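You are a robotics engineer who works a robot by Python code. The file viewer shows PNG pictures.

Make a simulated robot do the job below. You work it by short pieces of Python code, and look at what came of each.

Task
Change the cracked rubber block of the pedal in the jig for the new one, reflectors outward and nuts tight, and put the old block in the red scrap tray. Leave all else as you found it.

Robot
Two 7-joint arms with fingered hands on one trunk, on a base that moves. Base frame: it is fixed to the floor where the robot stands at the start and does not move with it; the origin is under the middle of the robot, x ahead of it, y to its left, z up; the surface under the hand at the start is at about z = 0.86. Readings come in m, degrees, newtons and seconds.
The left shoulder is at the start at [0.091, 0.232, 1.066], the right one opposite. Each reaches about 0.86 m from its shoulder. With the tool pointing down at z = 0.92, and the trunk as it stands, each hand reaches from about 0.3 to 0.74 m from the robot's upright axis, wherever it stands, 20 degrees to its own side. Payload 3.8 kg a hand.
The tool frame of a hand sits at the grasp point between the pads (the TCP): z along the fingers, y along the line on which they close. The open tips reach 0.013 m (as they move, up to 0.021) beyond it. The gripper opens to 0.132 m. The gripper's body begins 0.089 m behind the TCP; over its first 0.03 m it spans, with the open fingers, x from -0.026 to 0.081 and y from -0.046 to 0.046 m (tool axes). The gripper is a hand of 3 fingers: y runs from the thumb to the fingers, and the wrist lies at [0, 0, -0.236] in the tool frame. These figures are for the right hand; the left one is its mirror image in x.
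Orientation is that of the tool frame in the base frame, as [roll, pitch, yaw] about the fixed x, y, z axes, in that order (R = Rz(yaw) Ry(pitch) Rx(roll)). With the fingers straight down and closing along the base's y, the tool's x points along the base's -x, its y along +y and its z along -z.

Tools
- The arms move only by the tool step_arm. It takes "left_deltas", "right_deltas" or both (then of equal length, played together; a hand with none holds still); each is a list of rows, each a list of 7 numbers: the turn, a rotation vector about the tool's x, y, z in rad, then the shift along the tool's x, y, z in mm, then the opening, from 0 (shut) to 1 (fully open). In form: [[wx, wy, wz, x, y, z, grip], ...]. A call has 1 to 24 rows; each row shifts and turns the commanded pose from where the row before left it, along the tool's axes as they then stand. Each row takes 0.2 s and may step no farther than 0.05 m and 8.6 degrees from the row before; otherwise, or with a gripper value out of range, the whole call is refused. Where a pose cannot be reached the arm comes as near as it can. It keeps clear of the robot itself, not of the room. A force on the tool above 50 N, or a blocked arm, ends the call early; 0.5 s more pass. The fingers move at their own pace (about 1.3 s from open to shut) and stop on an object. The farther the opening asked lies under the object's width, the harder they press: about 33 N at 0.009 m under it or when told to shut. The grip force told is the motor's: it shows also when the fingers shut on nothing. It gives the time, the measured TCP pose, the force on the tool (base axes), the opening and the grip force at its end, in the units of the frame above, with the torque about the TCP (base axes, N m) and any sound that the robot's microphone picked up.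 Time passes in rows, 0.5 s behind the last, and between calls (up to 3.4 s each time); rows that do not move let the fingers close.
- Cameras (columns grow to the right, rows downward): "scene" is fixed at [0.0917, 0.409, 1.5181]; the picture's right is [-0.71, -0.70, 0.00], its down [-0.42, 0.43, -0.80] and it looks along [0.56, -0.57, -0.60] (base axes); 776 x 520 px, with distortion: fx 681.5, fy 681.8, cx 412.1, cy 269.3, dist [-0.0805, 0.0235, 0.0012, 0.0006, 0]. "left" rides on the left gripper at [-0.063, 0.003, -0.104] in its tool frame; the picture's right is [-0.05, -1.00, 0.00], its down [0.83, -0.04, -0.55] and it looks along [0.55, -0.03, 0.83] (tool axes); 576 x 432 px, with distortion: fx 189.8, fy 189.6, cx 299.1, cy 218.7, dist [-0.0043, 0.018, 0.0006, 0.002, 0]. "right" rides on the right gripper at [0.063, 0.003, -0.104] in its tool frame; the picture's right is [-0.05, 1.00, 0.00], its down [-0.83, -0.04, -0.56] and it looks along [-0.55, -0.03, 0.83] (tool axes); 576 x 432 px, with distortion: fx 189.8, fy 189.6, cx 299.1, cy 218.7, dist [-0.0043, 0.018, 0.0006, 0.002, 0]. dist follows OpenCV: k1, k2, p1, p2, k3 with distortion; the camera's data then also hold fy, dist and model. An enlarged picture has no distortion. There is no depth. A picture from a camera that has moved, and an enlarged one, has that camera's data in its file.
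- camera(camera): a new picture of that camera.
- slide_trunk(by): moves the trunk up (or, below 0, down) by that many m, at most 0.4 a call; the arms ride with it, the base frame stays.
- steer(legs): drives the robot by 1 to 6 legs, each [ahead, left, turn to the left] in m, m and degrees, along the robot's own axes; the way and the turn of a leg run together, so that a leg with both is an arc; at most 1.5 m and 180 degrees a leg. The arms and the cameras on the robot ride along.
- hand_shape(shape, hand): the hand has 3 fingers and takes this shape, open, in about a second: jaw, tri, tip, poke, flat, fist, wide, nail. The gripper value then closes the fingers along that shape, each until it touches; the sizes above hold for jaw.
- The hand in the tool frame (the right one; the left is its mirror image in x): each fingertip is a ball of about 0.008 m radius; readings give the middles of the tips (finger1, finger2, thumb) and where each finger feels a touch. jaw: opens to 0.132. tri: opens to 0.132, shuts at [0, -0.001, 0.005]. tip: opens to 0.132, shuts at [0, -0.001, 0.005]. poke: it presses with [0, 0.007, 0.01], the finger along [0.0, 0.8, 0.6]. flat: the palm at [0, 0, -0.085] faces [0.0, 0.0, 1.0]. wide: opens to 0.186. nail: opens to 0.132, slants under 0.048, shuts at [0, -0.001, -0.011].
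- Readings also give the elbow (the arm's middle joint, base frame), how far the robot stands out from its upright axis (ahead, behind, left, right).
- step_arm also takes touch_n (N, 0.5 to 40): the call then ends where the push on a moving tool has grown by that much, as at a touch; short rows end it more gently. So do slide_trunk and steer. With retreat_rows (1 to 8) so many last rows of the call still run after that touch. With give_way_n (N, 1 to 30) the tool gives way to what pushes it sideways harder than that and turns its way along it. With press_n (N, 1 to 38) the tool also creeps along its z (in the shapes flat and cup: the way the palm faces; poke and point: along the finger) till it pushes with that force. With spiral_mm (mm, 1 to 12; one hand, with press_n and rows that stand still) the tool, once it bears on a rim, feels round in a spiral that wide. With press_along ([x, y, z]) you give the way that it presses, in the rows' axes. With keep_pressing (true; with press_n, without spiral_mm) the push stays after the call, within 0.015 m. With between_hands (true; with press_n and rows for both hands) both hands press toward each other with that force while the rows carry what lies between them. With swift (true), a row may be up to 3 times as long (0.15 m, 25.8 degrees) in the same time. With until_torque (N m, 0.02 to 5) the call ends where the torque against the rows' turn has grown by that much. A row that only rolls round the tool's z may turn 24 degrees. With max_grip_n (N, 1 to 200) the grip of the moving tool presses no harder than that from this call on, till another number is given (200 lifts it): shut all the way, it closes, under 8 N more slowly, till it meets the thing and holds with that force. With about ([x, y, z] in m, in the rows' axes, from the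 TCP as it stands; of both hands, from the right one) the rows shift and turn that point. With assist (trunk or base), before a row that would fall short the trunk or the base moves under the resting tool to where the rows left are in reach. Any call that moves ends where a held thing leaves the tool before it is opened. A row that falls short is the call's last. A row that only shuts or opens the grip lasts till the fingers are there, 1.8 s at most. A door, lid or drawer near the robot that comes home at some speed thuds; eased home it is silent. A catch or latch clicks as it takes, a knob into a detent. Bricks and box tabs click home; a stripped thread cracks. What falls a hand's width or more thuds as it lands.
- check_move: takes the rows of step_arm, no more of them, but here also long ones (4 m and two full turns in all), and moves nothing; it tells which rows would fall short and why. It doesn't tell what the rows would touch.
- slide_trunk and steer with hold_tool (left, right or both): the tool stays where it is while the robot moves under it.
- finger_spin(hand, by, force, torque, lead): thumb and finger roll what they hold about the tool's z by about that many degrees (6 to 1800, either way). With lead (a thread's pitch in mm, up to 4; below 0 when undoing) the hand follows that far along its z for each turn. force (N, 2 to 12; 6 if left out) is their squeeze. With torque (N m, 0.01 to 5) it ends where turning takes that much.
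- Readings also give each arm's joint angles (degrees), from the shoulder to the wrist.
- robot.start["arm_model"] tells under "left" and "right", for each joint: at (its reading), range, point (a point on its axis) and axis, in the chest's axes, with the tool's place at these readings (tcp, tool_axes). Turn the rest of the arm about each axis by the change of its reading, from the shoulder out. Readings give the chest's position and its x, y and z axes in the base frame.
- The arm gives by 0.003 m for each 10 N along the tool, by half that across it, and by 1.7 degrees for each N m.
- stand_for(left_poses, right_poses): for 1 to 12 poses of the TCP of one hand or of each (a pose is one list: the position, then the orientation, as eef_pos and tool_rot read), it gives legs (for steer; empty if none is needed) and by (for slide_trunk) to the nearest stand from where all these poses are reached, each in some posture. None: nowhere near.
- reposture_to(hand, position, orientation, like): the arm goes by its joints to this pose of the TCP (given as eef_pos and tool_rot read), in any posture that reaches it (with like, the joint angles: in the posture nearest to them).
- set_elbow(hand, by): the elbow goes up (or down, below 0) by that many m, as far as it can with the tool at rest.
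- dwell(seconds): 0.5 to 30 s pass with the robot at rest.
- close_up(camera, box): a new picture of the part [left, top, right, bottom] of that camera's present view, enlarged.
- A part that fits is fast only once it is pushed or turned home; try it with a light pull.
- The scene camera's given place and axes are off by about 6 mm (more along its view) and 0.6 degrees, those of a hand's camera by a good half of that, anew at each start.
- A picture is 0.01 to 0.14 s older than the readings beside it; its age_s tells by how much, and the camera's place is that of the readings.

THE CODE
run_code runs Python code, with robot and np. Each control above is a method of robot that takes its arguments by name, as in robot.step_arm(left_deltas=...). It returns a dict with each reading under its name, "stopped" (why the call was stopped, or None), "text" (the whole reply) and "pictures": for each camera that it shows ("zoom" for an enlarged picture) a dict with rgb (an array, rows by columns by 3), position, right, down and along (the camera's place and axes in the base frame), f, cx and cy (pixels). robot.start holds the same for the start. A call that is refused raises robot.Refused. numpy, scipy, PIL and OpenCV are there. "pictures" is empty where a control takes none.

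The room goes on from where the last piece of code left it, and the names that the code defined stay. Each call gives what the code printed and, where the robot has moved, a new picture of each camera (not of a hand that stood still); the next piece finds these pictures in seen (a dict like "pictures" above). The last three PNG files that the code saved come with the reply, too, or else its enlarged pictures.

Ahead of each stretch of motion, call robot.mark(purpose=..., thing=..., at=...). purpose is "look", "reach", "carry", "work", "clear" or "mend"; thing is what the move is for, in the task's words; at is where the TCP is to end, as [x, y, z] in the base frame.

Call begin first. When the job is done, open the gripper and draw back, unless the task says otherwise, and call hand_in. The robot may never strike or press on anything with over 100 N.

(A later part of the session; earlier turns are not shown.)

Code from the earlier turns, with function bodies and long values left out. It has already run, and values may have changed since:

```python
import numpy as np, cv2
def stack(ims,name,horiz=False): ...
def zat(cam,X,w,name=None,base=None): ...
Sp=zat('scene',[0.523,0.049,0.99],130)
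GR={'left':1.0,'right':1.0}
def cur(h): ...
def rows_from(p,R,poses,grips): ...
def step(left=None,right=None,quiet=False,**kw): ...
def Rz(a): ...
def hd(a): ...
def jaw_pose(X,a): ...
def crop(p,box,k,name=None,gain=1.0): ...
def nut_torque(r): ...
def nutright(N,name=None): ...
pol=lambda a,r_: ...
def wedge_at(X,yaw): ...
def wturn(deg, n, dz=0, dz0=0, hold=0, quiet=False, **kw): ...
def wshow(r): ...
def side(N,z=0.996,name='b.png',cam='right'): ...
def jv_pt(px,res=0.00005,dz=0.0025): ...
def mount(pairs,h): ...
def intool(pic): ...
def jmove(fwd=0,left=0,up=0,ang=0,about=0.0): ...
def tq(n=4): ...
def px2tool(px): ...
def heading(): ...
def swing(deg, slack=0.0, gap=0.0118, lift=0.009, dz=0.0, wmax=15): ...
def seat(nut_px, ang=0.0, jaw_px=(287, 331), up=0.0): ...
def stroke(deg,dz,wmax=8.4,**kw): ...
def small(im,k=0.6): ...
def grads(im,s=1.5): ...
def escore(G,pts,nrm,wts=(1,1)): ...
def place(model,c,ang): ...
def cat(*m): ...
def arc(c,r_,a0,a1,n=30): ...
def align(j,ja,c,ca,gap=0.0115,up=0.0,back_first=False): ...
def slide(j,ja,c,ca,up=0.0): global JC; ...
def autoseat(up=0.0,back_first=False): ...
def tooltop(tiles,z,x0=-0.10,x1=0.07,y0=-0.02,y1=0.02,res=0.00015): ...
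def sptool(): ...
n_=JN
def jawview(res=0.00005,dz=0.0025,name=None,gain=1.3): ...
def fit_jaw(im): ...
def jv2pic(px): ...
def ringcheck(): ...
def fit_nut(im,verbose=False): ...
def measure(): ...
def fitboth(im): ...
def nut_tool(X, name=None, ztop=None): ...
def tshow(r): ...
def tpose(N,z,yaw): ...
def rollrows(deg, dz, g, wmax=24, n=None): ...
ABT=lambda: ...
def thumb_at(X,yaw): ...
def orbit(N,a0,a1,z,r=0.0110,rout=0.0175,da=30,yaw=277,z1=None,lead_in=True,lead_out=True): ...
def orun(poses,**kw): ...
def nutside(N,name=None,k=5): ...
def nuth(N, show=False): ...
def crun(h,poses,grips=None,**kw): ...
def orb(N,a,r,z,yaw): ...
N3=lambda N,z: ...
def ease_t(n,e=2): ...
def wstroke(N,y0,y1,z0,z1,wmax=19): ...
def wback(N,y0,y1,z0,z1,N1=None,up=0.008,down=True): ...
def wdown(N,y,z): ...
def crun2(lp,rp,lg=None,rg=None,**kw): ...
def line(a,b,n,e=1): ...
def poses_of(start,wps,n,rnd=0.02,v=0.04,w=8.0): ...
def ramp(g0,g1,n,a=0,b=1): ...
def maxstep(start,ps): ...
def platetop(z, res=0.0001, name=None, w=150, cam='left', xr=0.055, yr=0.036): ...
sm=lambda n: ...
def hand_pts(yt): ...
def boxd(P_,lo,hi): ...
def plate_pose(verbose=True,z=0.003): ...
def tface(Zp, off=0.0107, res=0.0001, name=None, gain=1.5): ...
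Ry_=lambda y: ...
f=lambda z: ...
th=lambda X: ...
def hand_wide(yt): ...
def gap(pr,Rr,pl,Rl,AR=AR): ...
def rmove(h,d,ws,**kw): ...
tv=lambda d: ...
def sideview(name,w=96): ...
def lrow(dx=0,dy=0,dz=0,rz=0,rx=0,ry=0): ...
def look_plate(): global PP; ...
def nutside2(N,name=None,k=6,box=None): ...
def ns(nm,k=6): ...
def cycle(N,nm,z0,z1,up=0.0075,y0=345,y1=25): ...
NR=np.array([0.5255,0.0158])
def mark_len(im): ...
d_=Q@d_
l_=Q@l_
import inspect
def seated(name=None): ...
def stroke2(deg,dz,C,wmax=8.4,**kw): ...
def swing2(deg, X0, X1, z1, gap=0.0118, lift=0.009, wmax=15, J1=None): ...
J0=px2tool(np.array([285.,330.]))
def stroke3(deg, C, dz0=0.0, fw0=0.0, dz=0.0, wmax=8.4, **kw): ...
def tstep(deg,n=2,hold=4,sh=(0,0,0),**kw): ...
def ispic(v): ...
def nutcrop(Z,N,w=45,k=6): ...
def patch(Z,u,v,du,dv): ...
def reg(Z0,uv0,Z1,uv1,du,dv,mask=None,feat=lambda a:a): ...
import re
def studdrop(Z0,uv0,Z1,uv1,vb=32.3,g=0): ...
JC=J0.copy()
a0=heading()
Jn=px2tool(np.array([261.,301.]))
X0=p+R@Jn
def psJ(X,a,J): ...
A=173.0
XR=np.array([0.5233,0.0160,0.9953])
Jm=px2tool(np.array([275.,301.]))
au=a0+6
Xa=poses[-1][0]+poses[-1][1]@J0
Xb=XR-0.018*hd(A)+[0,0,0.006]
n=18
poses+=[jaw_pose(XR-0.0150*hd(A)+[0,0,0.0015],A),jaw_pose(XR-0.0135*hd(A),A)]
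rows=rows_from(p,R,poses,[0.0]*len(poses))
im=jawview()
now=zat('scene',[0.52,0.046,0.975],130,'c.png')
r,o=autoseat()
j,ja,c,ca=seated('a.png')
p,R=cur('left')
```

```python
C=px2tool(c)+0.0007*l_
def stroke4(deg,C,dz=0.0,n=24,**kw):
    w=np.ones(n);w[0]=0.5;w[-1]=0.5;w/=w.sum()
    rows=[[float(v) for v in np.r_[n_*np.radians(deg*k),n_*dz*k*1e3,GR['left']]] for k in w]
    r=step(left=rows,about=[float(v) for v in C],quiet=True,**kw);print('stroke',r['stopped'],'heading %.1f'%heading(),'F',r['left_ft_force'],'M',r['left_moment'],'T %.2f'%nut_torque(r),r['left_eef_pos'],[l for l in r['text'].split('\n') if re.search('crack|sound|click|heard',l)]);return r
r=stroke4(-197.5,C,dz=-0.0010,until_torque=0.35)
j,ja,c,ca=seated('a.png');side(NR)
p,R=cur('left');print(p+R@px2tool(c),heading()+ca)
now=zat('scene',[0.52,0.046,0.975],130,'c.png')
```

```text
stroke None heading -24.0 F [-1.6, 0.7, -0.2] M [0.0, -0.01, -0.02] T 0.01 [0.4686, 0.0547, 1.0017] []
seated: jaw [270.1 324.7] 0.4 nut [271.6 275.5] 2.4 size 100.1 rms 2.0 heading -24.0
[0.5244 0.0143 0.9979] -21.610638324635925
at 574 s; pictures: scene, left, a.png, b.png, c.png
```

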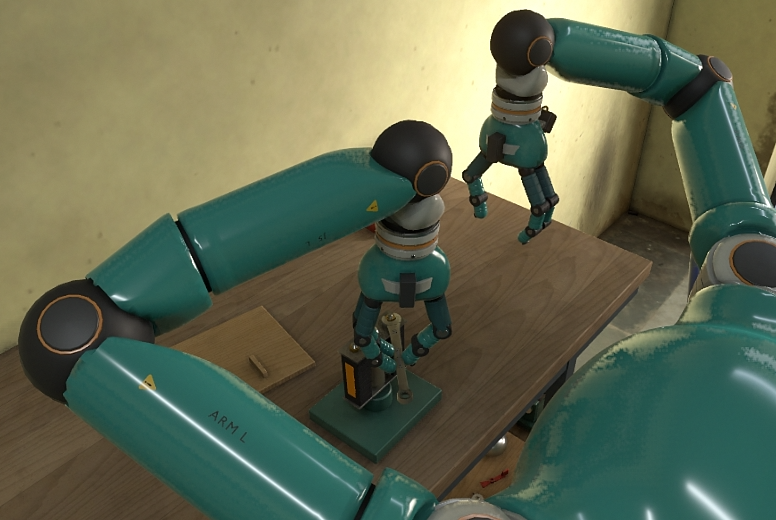

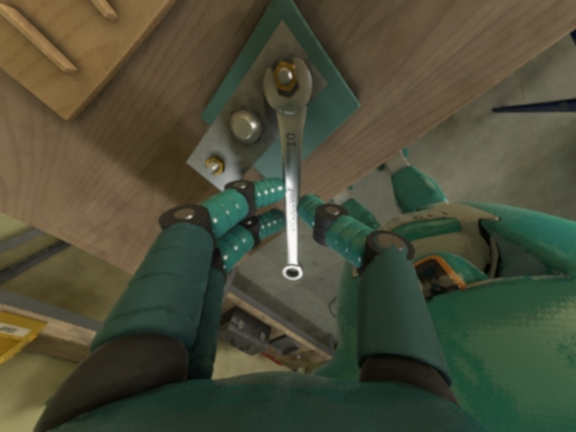

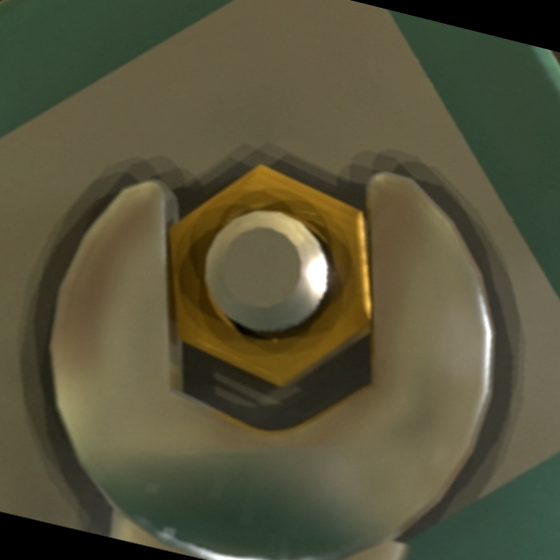

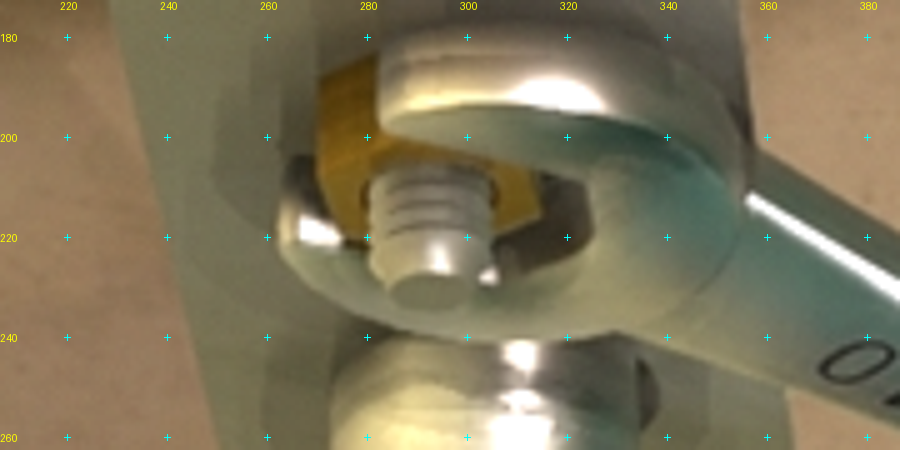

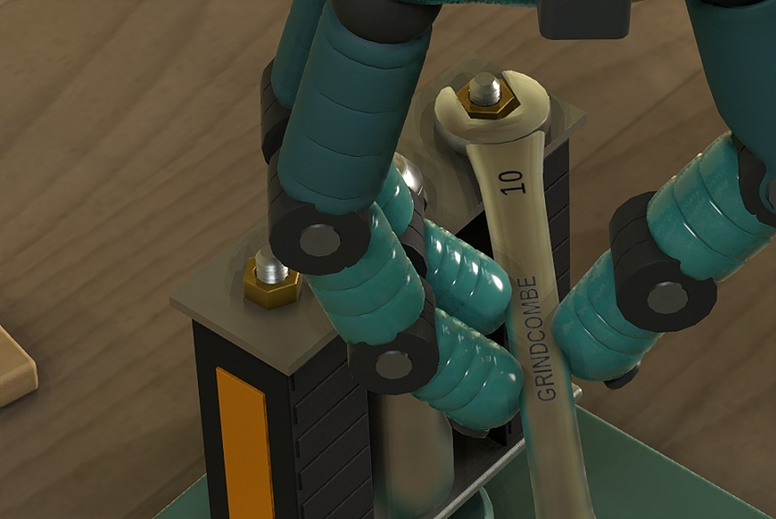

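```python
print(studdrop(Sp,(501.5,137.0),now,(484.0,78.0),vb=30.7,g=-2))
JC=px2tool(j);J0=px2tool(np.array([274.,325.]))
p,R=cur('left');X0=p+R@JC+(j[1]-c[1])*0.00005*hd(heading())
r=swing2(158.4-heading(),X0,np.array([0.5247,0.0160]),0.9955,J1=J0,gap=0.0122)
r,o=autoseat()
j,ja,c,ca=seated('a.png');side(NR)
p,R=cur('left');print(p+R@px2tool(c))
```

```text
(array([-17.62, -59.23]), array([ 0.33, -3.66]), np.float64(0.43), np.float64(0.076))
t 578.6 left [0.592, -0.0259, 0.9967] [176.4, 0.1, -37.9] F [-0.7, 0.1, 0.4] M [-0.03, 0.01, 0.01] w 0.0056 gf 15.3
{'left_touch': [[-0.0125, 0.0059, 0.0049], [0.0105, 0.0053, 0.0056], [-0.0003, -0.0047, 0.0037]], "left joints allow a turn about the tool's z of": [310.0, -60.0]}
jaw [256.1 326. ] 1.1 nut [261.5  71.6] 3.2   nut half-width 96.8 rms 1.5
jaw [262.7 327.8] 0.8 nut [257. 102.] 1.0   nut half-width 98.0 rms 1.9
slide None [1.7, -0.8, -0.1] [0.5809, -0.0197, 0.9983]
seated: jaw [272.1 333.7] 0.3 nut [266.9 314. ] 1.1 size 99.4 rms 2.9 heading 160.3
[0.5239 0.0155 0.9946]
at 581 s; pictures: scene, left, a.png, b.png
```

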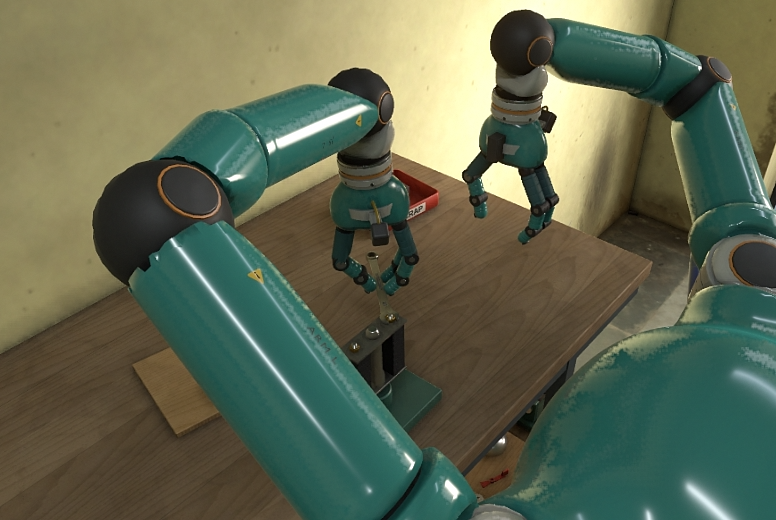

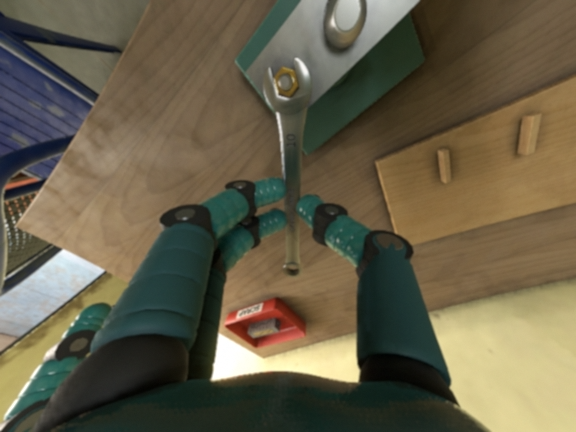

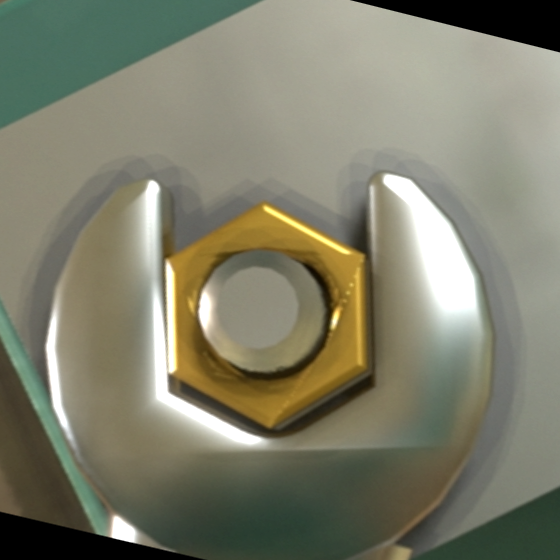

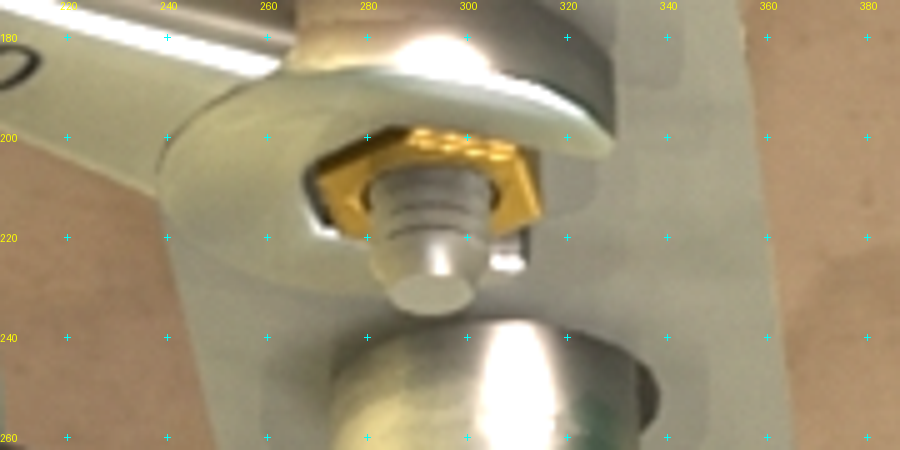

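```python
C=px2tool(c)+0.0005*l_-0.0003*d_
r=stroke4(-185.5,C,dz=0.0,until_torque=0.35)
try: j,ja,c,ca=seated('a.png')
except RuntimeError as e: print(e)
side(NR)
p,R=cur('left');print(p+R@px2tool(c),heading()+ca)
now=zat('scene',[0.52,0.046,0.975],130,'c.png')
```

```text
stroke None heading -24.9 F [-1.0, -2.8, -0.6] M [-0.05, 0.01, 0.03] T 0.22 [0.4715, 0.0547, 0.9984] []
seated: jaw [241.4 323.1] 1.7 nut [240.7 301.8] 6.4 size 102.1 rms 1.6 heading -24.9
[0.5261 0.0154 0.9942] -18.444878485917332
at 586 s; pictures: scene, left, a.png, b.png, c.png
```

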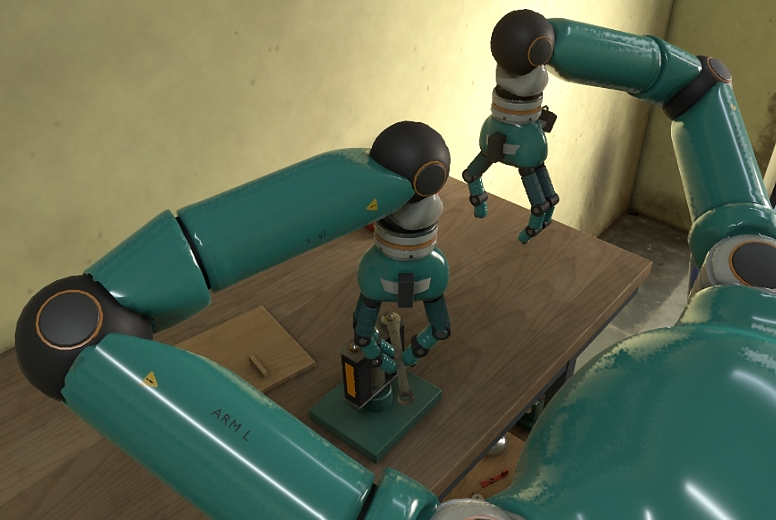

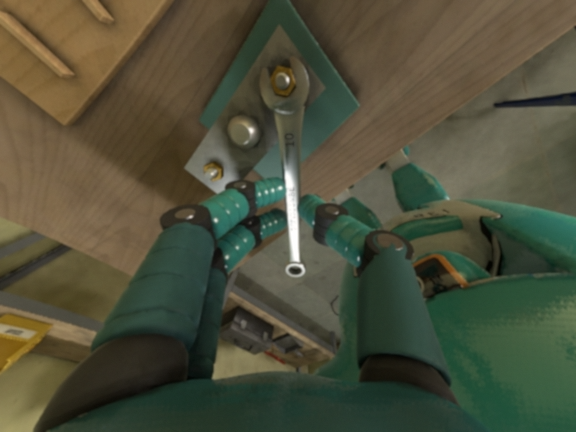

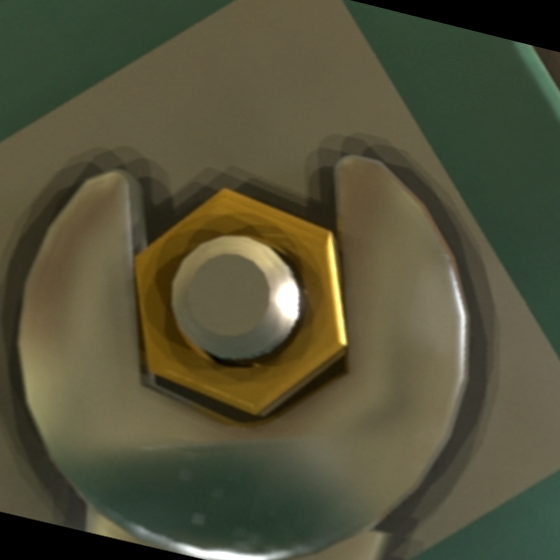

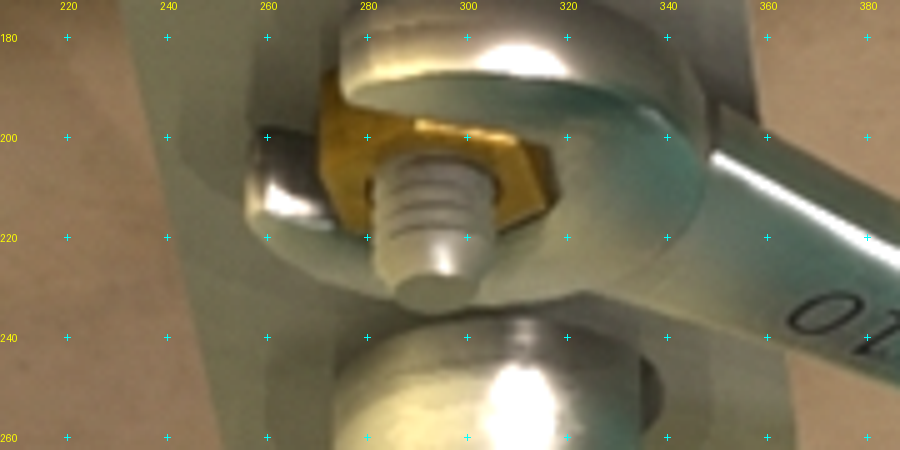

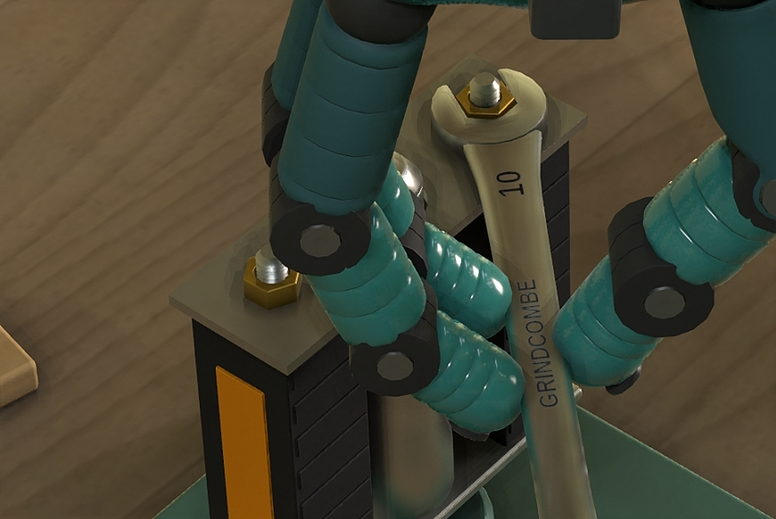

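```python
def swing3(A,Jn,X1,z1,unload=5,gap=0.0122,lift=0.009,wmax=15):
    p,R=cur('left');a0=heading();X0=p+R@Jn;au=a0+unload;deg=A-au
    def ps(a,back,up,t):
        Q=Rz(a-a0)@R;X=X0*(1-t)+np.r_[X1[:2],z1]*t
        return (X-back*hd(a)+[0,0,up]-Q@J0,Q)
    b0=(Jn-J0)@d_
    poses=[ps(au,b0,0.0003,0),ps(au,0.005,0.0008,0),ps(au,0.012,0.002,0),ps(au+3,0.017,0.006,0)]
    n=int(np.ceil(abs(deg)/wmax))+1
    for i in range(1,n+1):
        t=i/n;s=0.5*t+0.5*(0.5-0.5*np.cos(np.pi*t));poses.append(ps(au+3+(deg-3)*s,0.018 if i<n else 0.016,(lift if i<n-1 else 0.005 if i<n else 0.002),s))
    poses+=[ps(A,gap+0.0015,0,1),ps(A,gap,0,1)]
    return step(left=rows_from(p,R,poses,[GR['left']]*len(poses)),swift=True)
J0=px2tool(np.array([266.,326.]));JC=J0.copy()
r=swing3(101.6,px2tool(c),np.array([0.5246,0.0157]),0.9955)
p,R=cur('left');print(p+R@JC)
im=jawview();j,ja,c,ca,o=fitboth(im);o.save('a.png');print(fit_nut.size,fit_nut.rms);side(NR)
now=zat('scene',[0.52,0.046,0.975],130,'c.png');print(studdrop(Sp,(277.5,303.3),now,(270.3,250.3)),studdrop(Sp,(501.5,137.0),now,(484.0,78.0),vb=30.7,g=0))
```

```text
t 589.6 left [0.5266, -0.0613, 0.999] [176.9, 0.1, -94.4] F [-0.4, 0.2, -0.3] M [0.0, -0.01, 0.01] w 0.0049 gf 15.5
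{'left_touch': [[-0.0115, 0.005, 0.0051], [0.0115, 0.0052, 0.005], [0.0003, -0.0056, 0.005]], "left joints allow a turn about the tool's z of": [260.0, -100.0]}
[0.527  0.0051 0.9951]
jaw [279.  339.6] 0.0 nut [279.6 102.3] 3.096.40952124636253 1.2498955259669822
(array([ -7.77, -49.44]), array([0., 0.]), np.float64(1.091), np.float64(1.0)) (array([-17.34, -59.11]), array([-0.49, -0.23]), np.float64(0.094), np.float64(0.013))
at 590 s; pictures: scene, left, a.png, b.png, c.png
```

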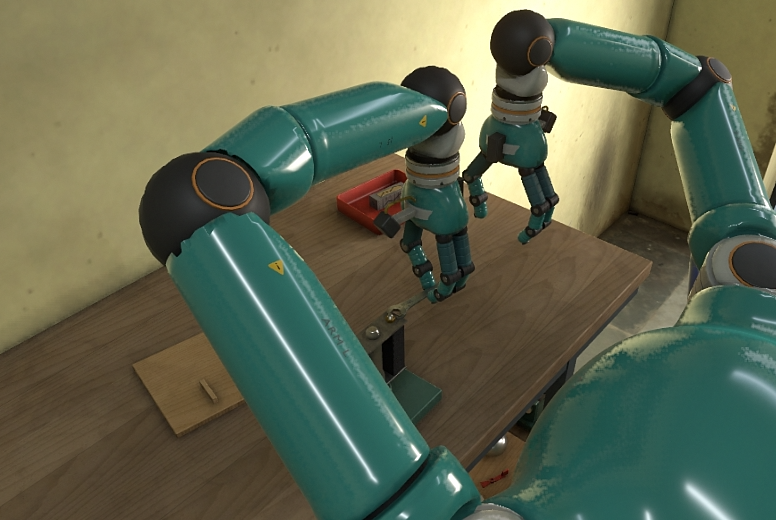

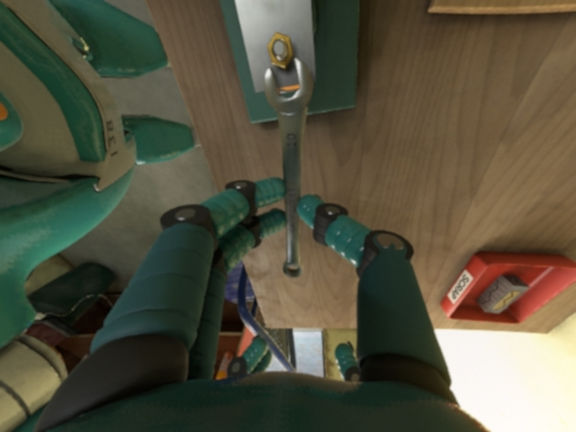

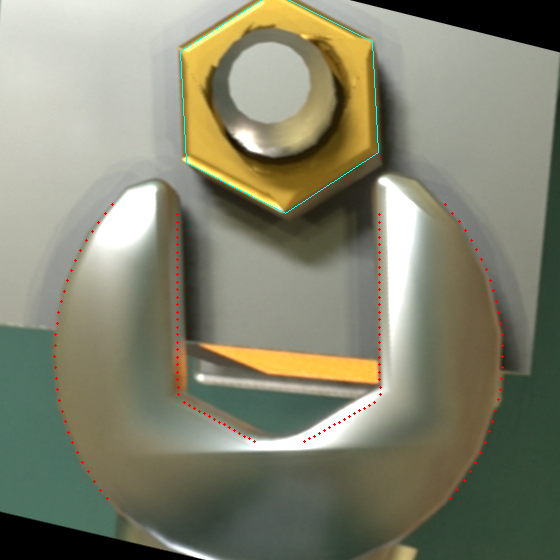

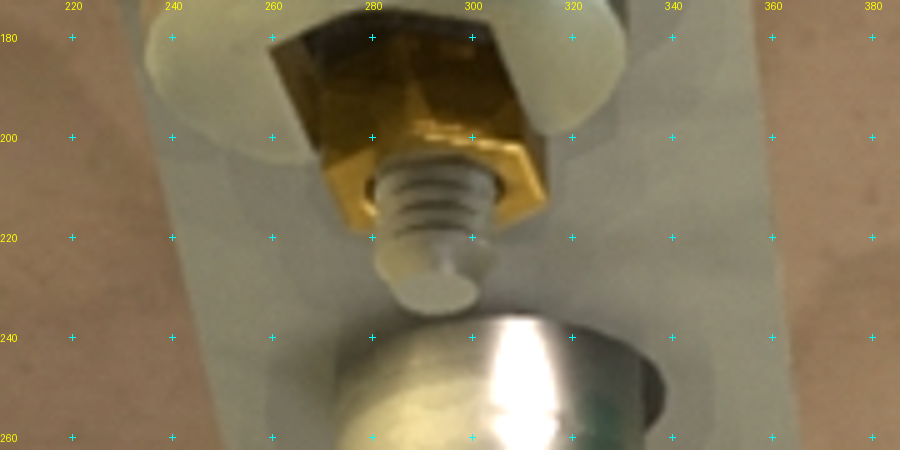

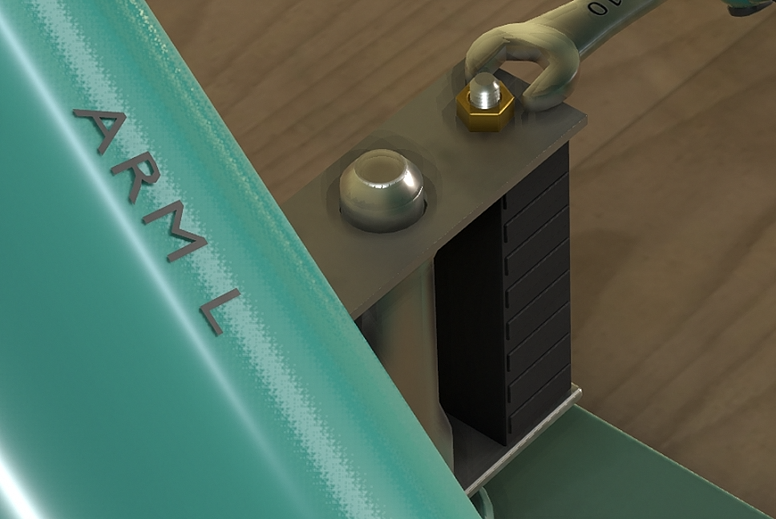

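```python
r,o=autoseat()
j,ja,c,ca=seated('a.png');print('nut heading',heading()+ca)
JC=px2tool(c)
r=tstep(-25,n=6,hold=3,touch_n=6.5)
jawview(name='a.png');side(NR)
```

```text
jaw [278.9 339.7] 0.0 nut [279.6 102.3] 3.0   nut half-width 96.5 rms 1.2
jaw [278.7 339.8] 0.1 nut [272.9 104.4] 0.3   nut half-width 95.8 rms 0.8
slide None [0.4, -0.9, 0.0] [0.5257, -0.0504, 1.0]
seated: jaw [289.1 337.1] -0.4 nut [282.6 322.7] 0.4 size 100.1 rms 3.6 heading 104.3
Traceback (most recent call last):
  File "code227", line 2, in <module>
    j,ja,c,ca=seated('a.png');print('nut heading',heading()+ca)
              ~~~~~~^^^^^^^^^
  File "code204", line 7, in seated
    if fit_seated.rms>3 or not 90<fit_seated.size<108: Image.fromarray(im).save('a.png');raise RuntimeError('bad fit')
                                                                                         ^^^^^^^^^^^^^^^^^^^^^^^^^^^^^
RuntimeError: bad fit
at 592 s; pictures: scene, left, a.png
```

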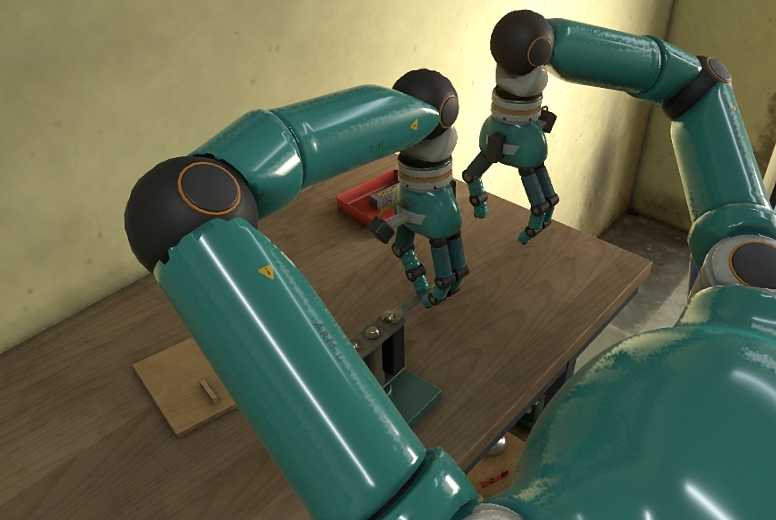

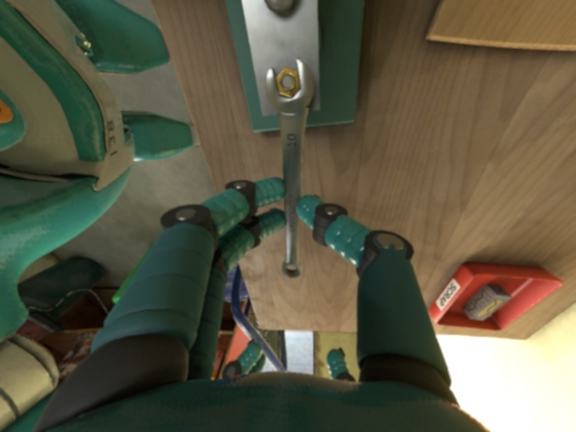

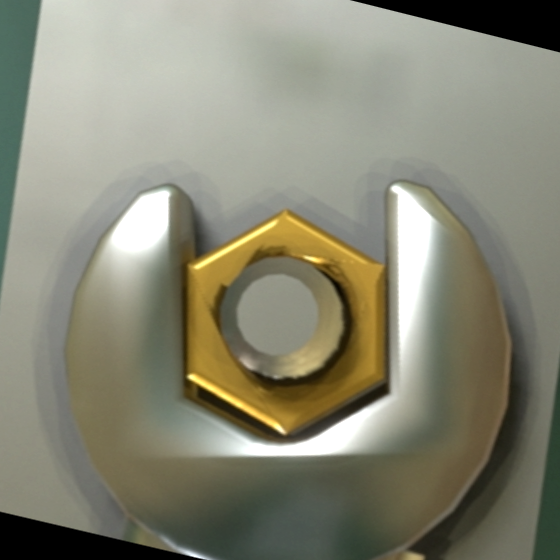

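```python
exec(inspect.getsource(seated).replace('fit_seated.rms>3','fit_seated.rms>6'))
JC=px2tool(np.array([285.,323.]))
r=tstep(-25,n=6,hold=3,touch_n=6.5,sh=(0,0,-0.0005))
jawview(name='a.png');side(NR)
```

```text
None T 0.20 F along -2.0 lat -3.0 z -0.1 M [0.0, -0.04, -0.03] w 0.0056 {}
seated: jaw [280.1 335.9] -0.0 nut [273.9 322.2] 4.8 size 99.3 rms 2.6 heading 79.5
   nut heading 84.3 [0.5257 0.0154 0.9951]
at 594 s; pictures: scene, left, a.png, b.png
```

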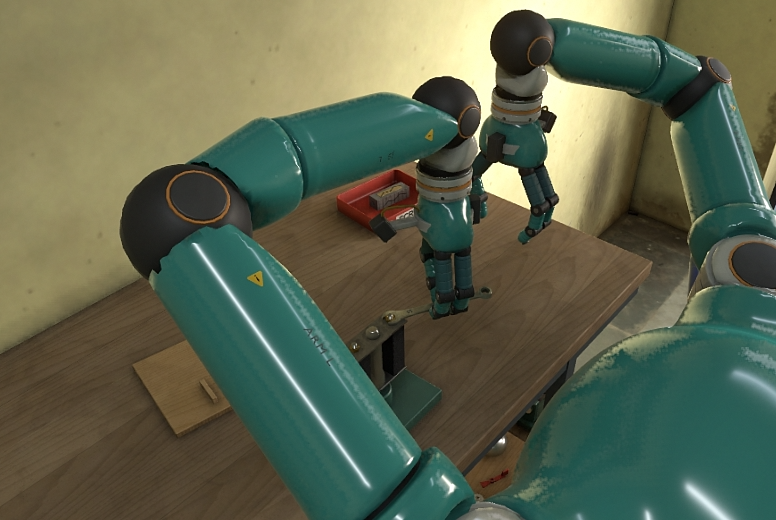

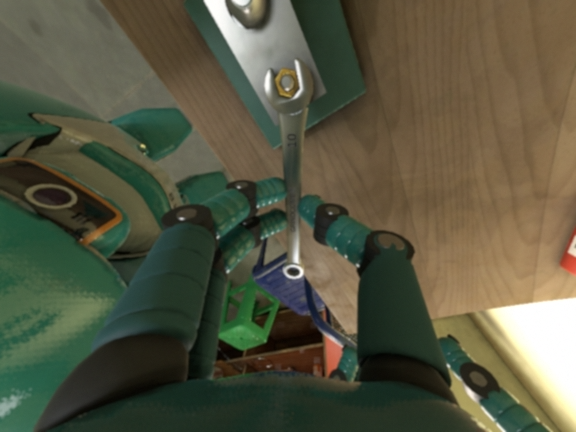

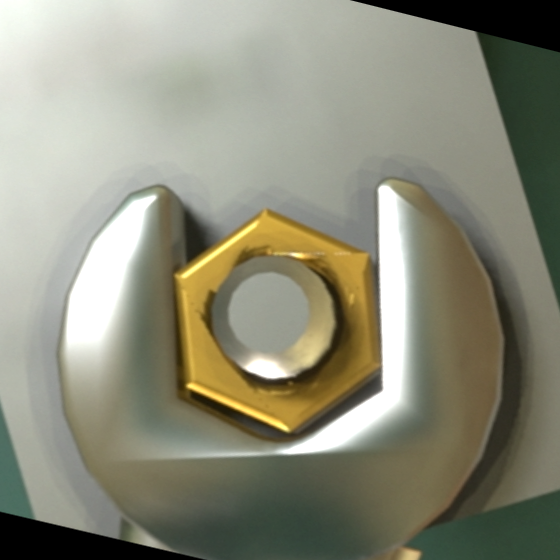

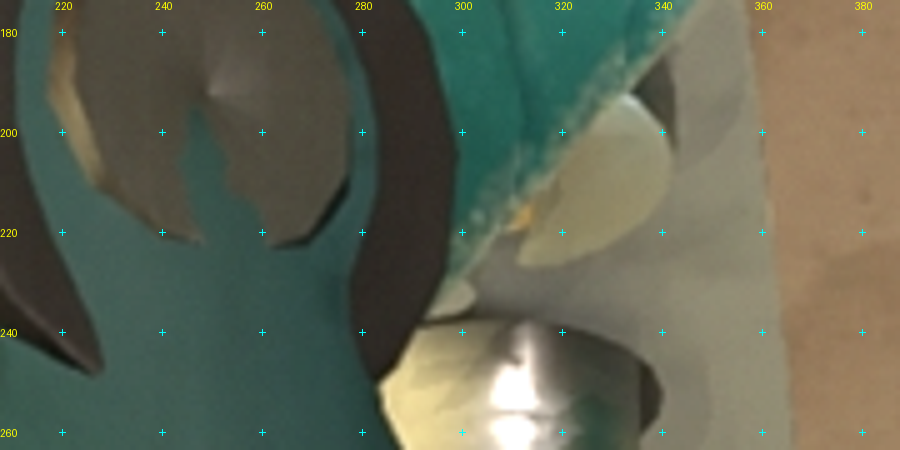

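```python
JC=px2tool(np.array([280.,322.]))
r=tstep(-30,n=7,hold=4,touch_n=4.0,sh=(-0.0004,0,0))
jawview(name='a.png')
now=zat('scene',[0.52,0.046,0.975],130,'c.png');print(studdrop(Sp,(501.5,137.0),now,(484.0,78.0),vb=30.7,g=0))
```

```text
stopped in row 8 (left hand): the force on the tool changed by as much T 0.11 F along -0.2 lat -1.0 z -0.1 M [0.04, -0.02, 0.04] w 0.0062 {}
seated: jaw [270.4 336.6] 0.4 nut [266.4 316.5] 6.0 size 99.3 rms 2.1 heading 52.0
   nut heading 58.0 [0.5247 0.0157 0.9955]
(array([-15.15, -58.55]), array([-0.51,  0.03]), np.float64(0.041), np.float64(0.017))
at 596 s; pictures: scene, left, a.png, c.png
```

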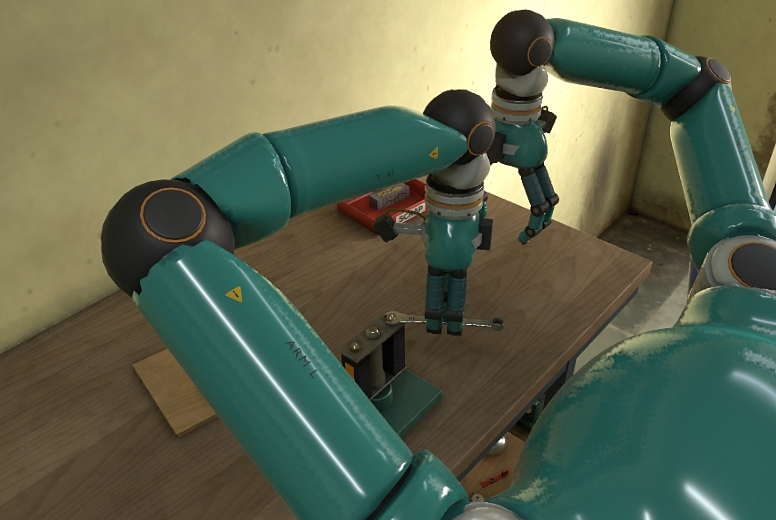

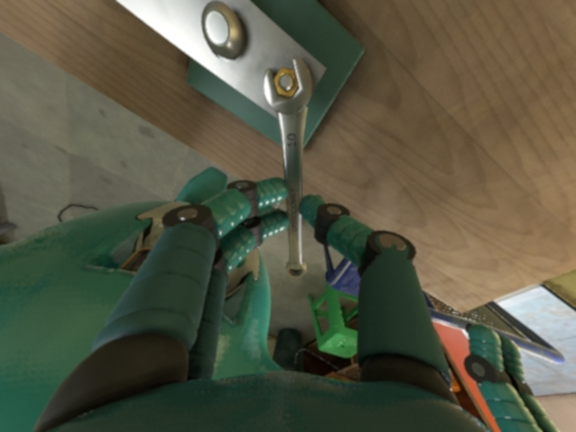

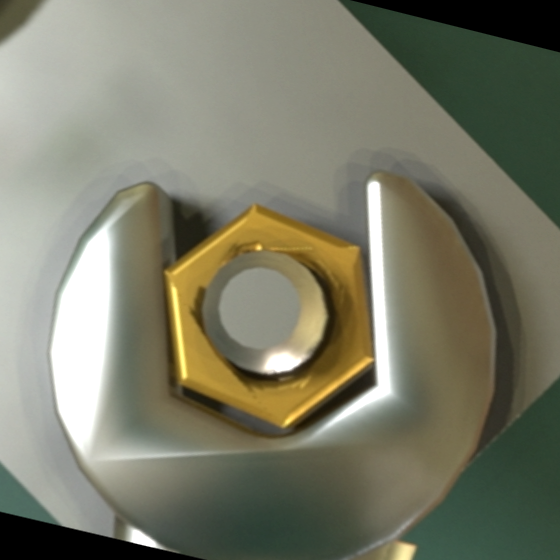

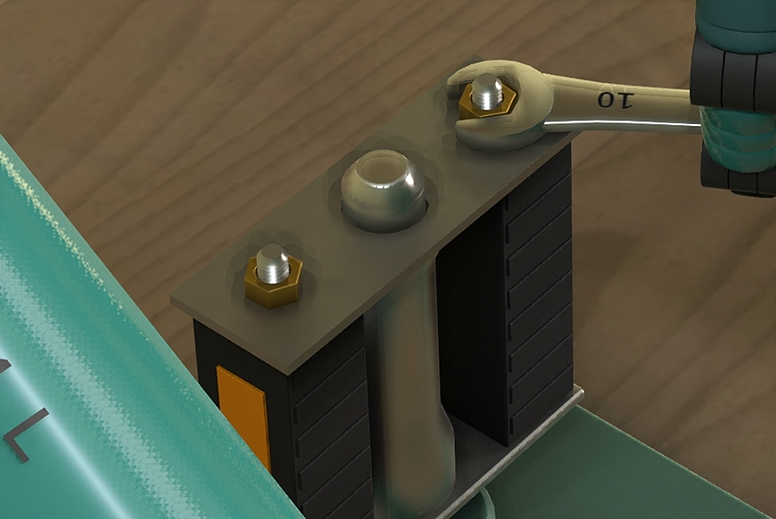

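```python
JC=px2tool(np.array([272.,317.]))
r=tstep(-7,n=4,hold=3,touch_n=6.0)
print(r['stopped'],r['left_ft_force'])
jawview(name='a.png')
now=zat('scene',[0.52,0.046,0.975],130,'c.png');print(studdrop(Sp,(277.5,303.3),now,(271.3,250.3)),studdrop(Sp,(501.5,137.0),now,(486.0,78.5),vb=30.7,g=0))
```

```text
stopped in row 4 (left hand): the force on the tool changed by as much T 0.17 F along -1.5 lat -1.5 z -0.6 M [-0.01, 0.0, 0.05] w 0.0067 {}
seated: jaw [221.1 330.9] 2.6 nut [216.5 313.7] 7.9 size 99.6 rms 2.4 heading 48.9
   nut heading 56.8 [0.5241 0.0158 0.9952]
stopped in row 4 (left hand): the force on the tool changed by as much as was asked; the commanded pose now lies on the row's line, as far along as the tool got [0.1, -2.1, -0.6]
(array([ -5.86, -50.83]), array([-0.1 ,  0.64]), np.float64(0.128), np.float64(0.012)) (array([-12.4 , -54.27]), array([-0.41, -0.2 ]), np.float64(0.028), np.float64(0.016))
at 597 s; pictures: scene, left, a.png, c.png
```

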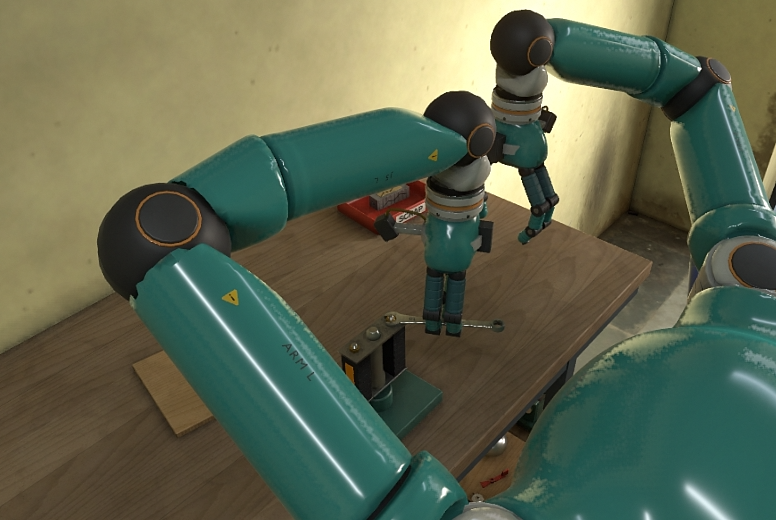

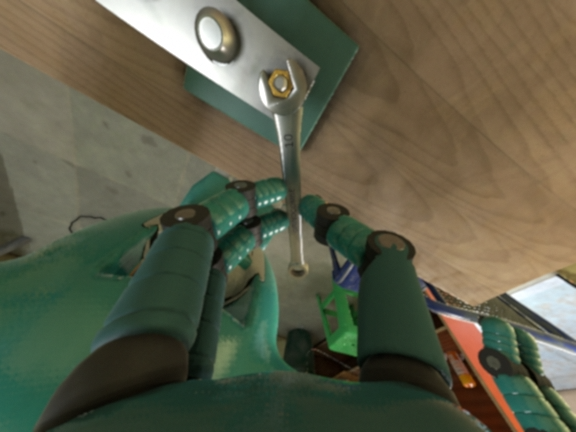

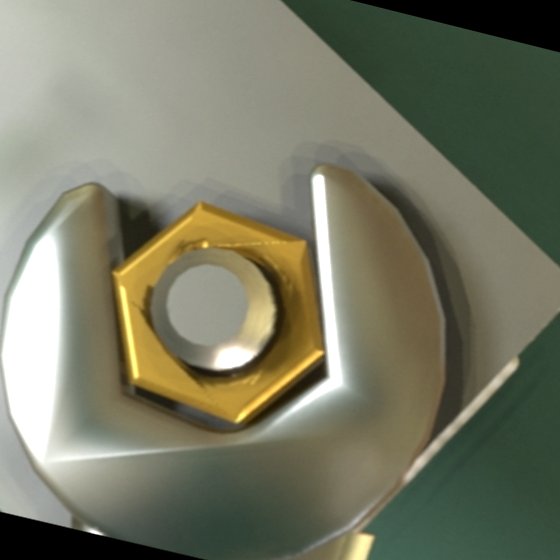

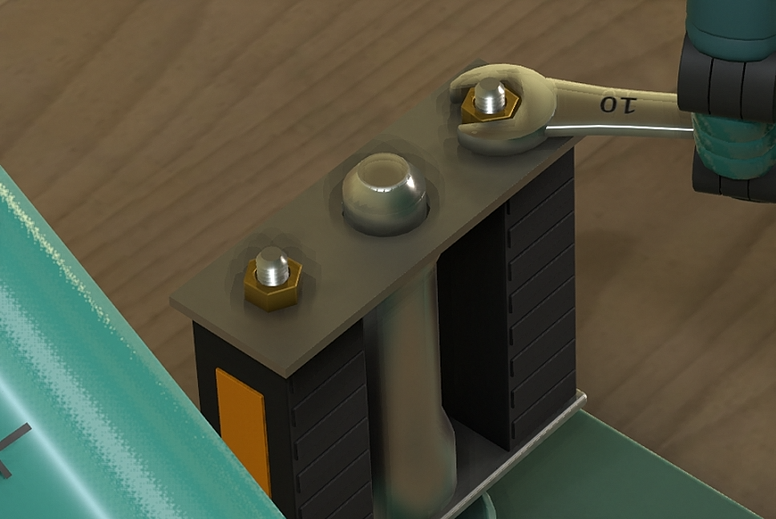

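```python
now=zat('scene',[0.52,0.046,0.975],130)
a=crop(Sp,(238,290,318,370),7,None,1.6);b=crop(now,(232,239,312,319),7,None,1.6)
stack([a,b],'a.png',True)
a=crop(Sp,(462,120,542,200),7,None,1.6);b=crop(now,(450,66,530,146),7,None,1.6)
stack([a,b],'b.png',True)
```

```text
at 597 s; pictures: a.png, b.png
```

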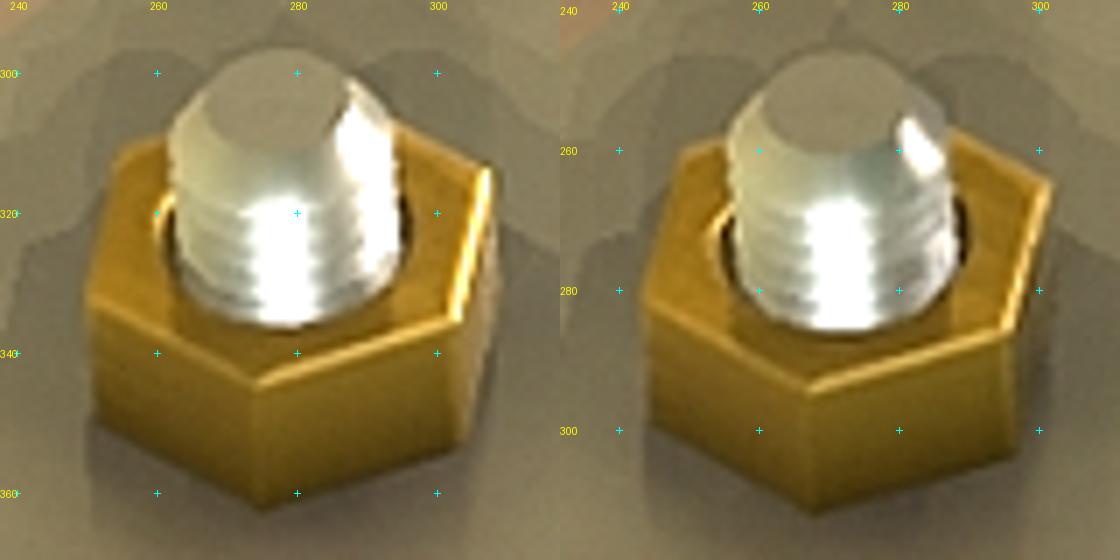

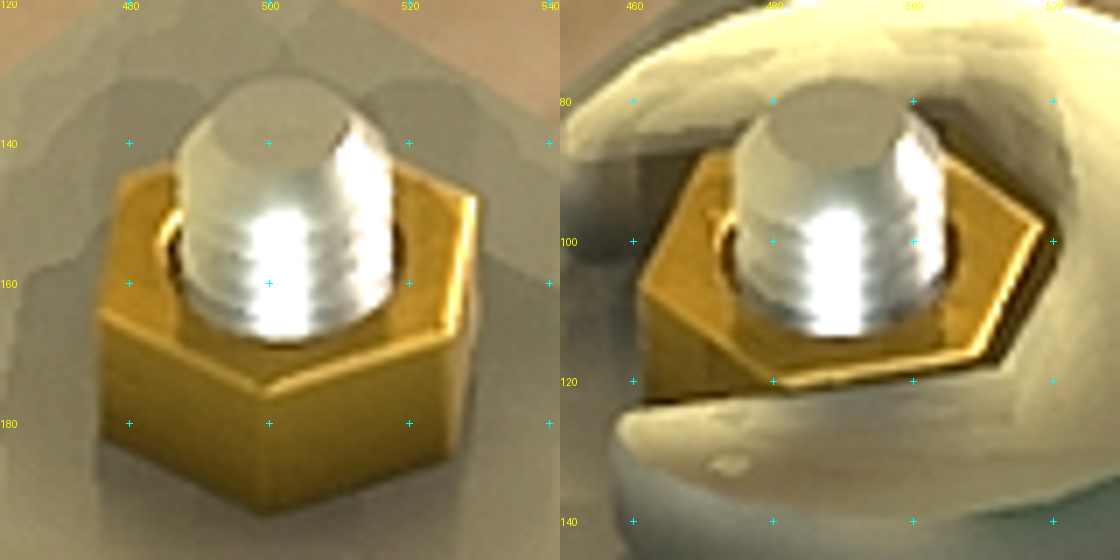

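```python
J0=px2tool(np.array([255.,333.]));JC=J0.copy()
p,R=cur('left');a0=heading();X0=p+R@px2tool(np.array([216.5,313.7]));au=56.3;A=66.0
XL=np.array([0.5176,0.0779,0.9950])
def psJ(X,a):
    Q=Rz(a-a0)@R;return (np.array(X)-Q@J0,Q)
poses=[psJ(X0-0.001*hd(au),au-3),psJ(X0-0.002*hd(au)+[0,0,0.0003],au),psJ(X0-0.007*hd(au)+[0,0,0.001],au),psJ(X0-0.013*hd(au)+[0,0,0.004],au),psJ(X0-0.016*hd(au)+[0,0,0.012],au+1)]
Xa=poses[-1][0]+poses[-1][1]@J0;Xb=XL-0.018*hd(A)+[0,0,0.016]
for t,z in ((0.15,1.013),(0.42,1.016),(0.72,1.016),(0.93,1.014)):
    X=Xa+(Xb-Xa)*t;X[2]=z;poses.append(jaw_pose(X,au+1+(A-au-1)*t))
for g,z in ((0.0165,0.0135),(0.0140,0.008),(0.0128,0.0035),(0.0126,0.001),(0.0126,0.0)):
    poses.append(jaw_pose(XL-g*hd(A)+[0,0,z],A))
rows=rows_from(p,R,poses,[0.0]*len(poses))
robot.mark(purpose='carry',thing='spanner to the left nut',at=[float(v) for v in poses[-1][0]])
r=step(left=rows)
p,R=cur('left');print(p+R@JC,heading())
im=jawview();j,ja,c,ca,o=fitboth(im);o.save('a.png');print(fit_nut.size,fit_nut.rms)
now=zat('scene',[0.52,0.046,0.975],130,'c.png')
```

```text
t 600.2 left [0.4748, 0.0141, 0.9998] [176.5, 0.0, -130.4] F [0.0, 0.2, 0.0] M [-0.01, -0.02, 0.01] w 0.0071 gf 14.6
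{'left_touch': [[-0.0117, 0.006, 0.0056], [0.0113, 0.0046, 0.0051], [-0.0002, -0.0058, 0.0031]], "left joints allow a turn about the tool's z of": [240.0, -130.0]}
[0.5135 0.0675 0.9958] 65.83188179413844
jaw [273.4 335. ] 0.3 nut [261.9 109.1] 1.895.72659138759809 1.1963072039266522
at 600 s; pictures: scene, left, a.png, c.png
```

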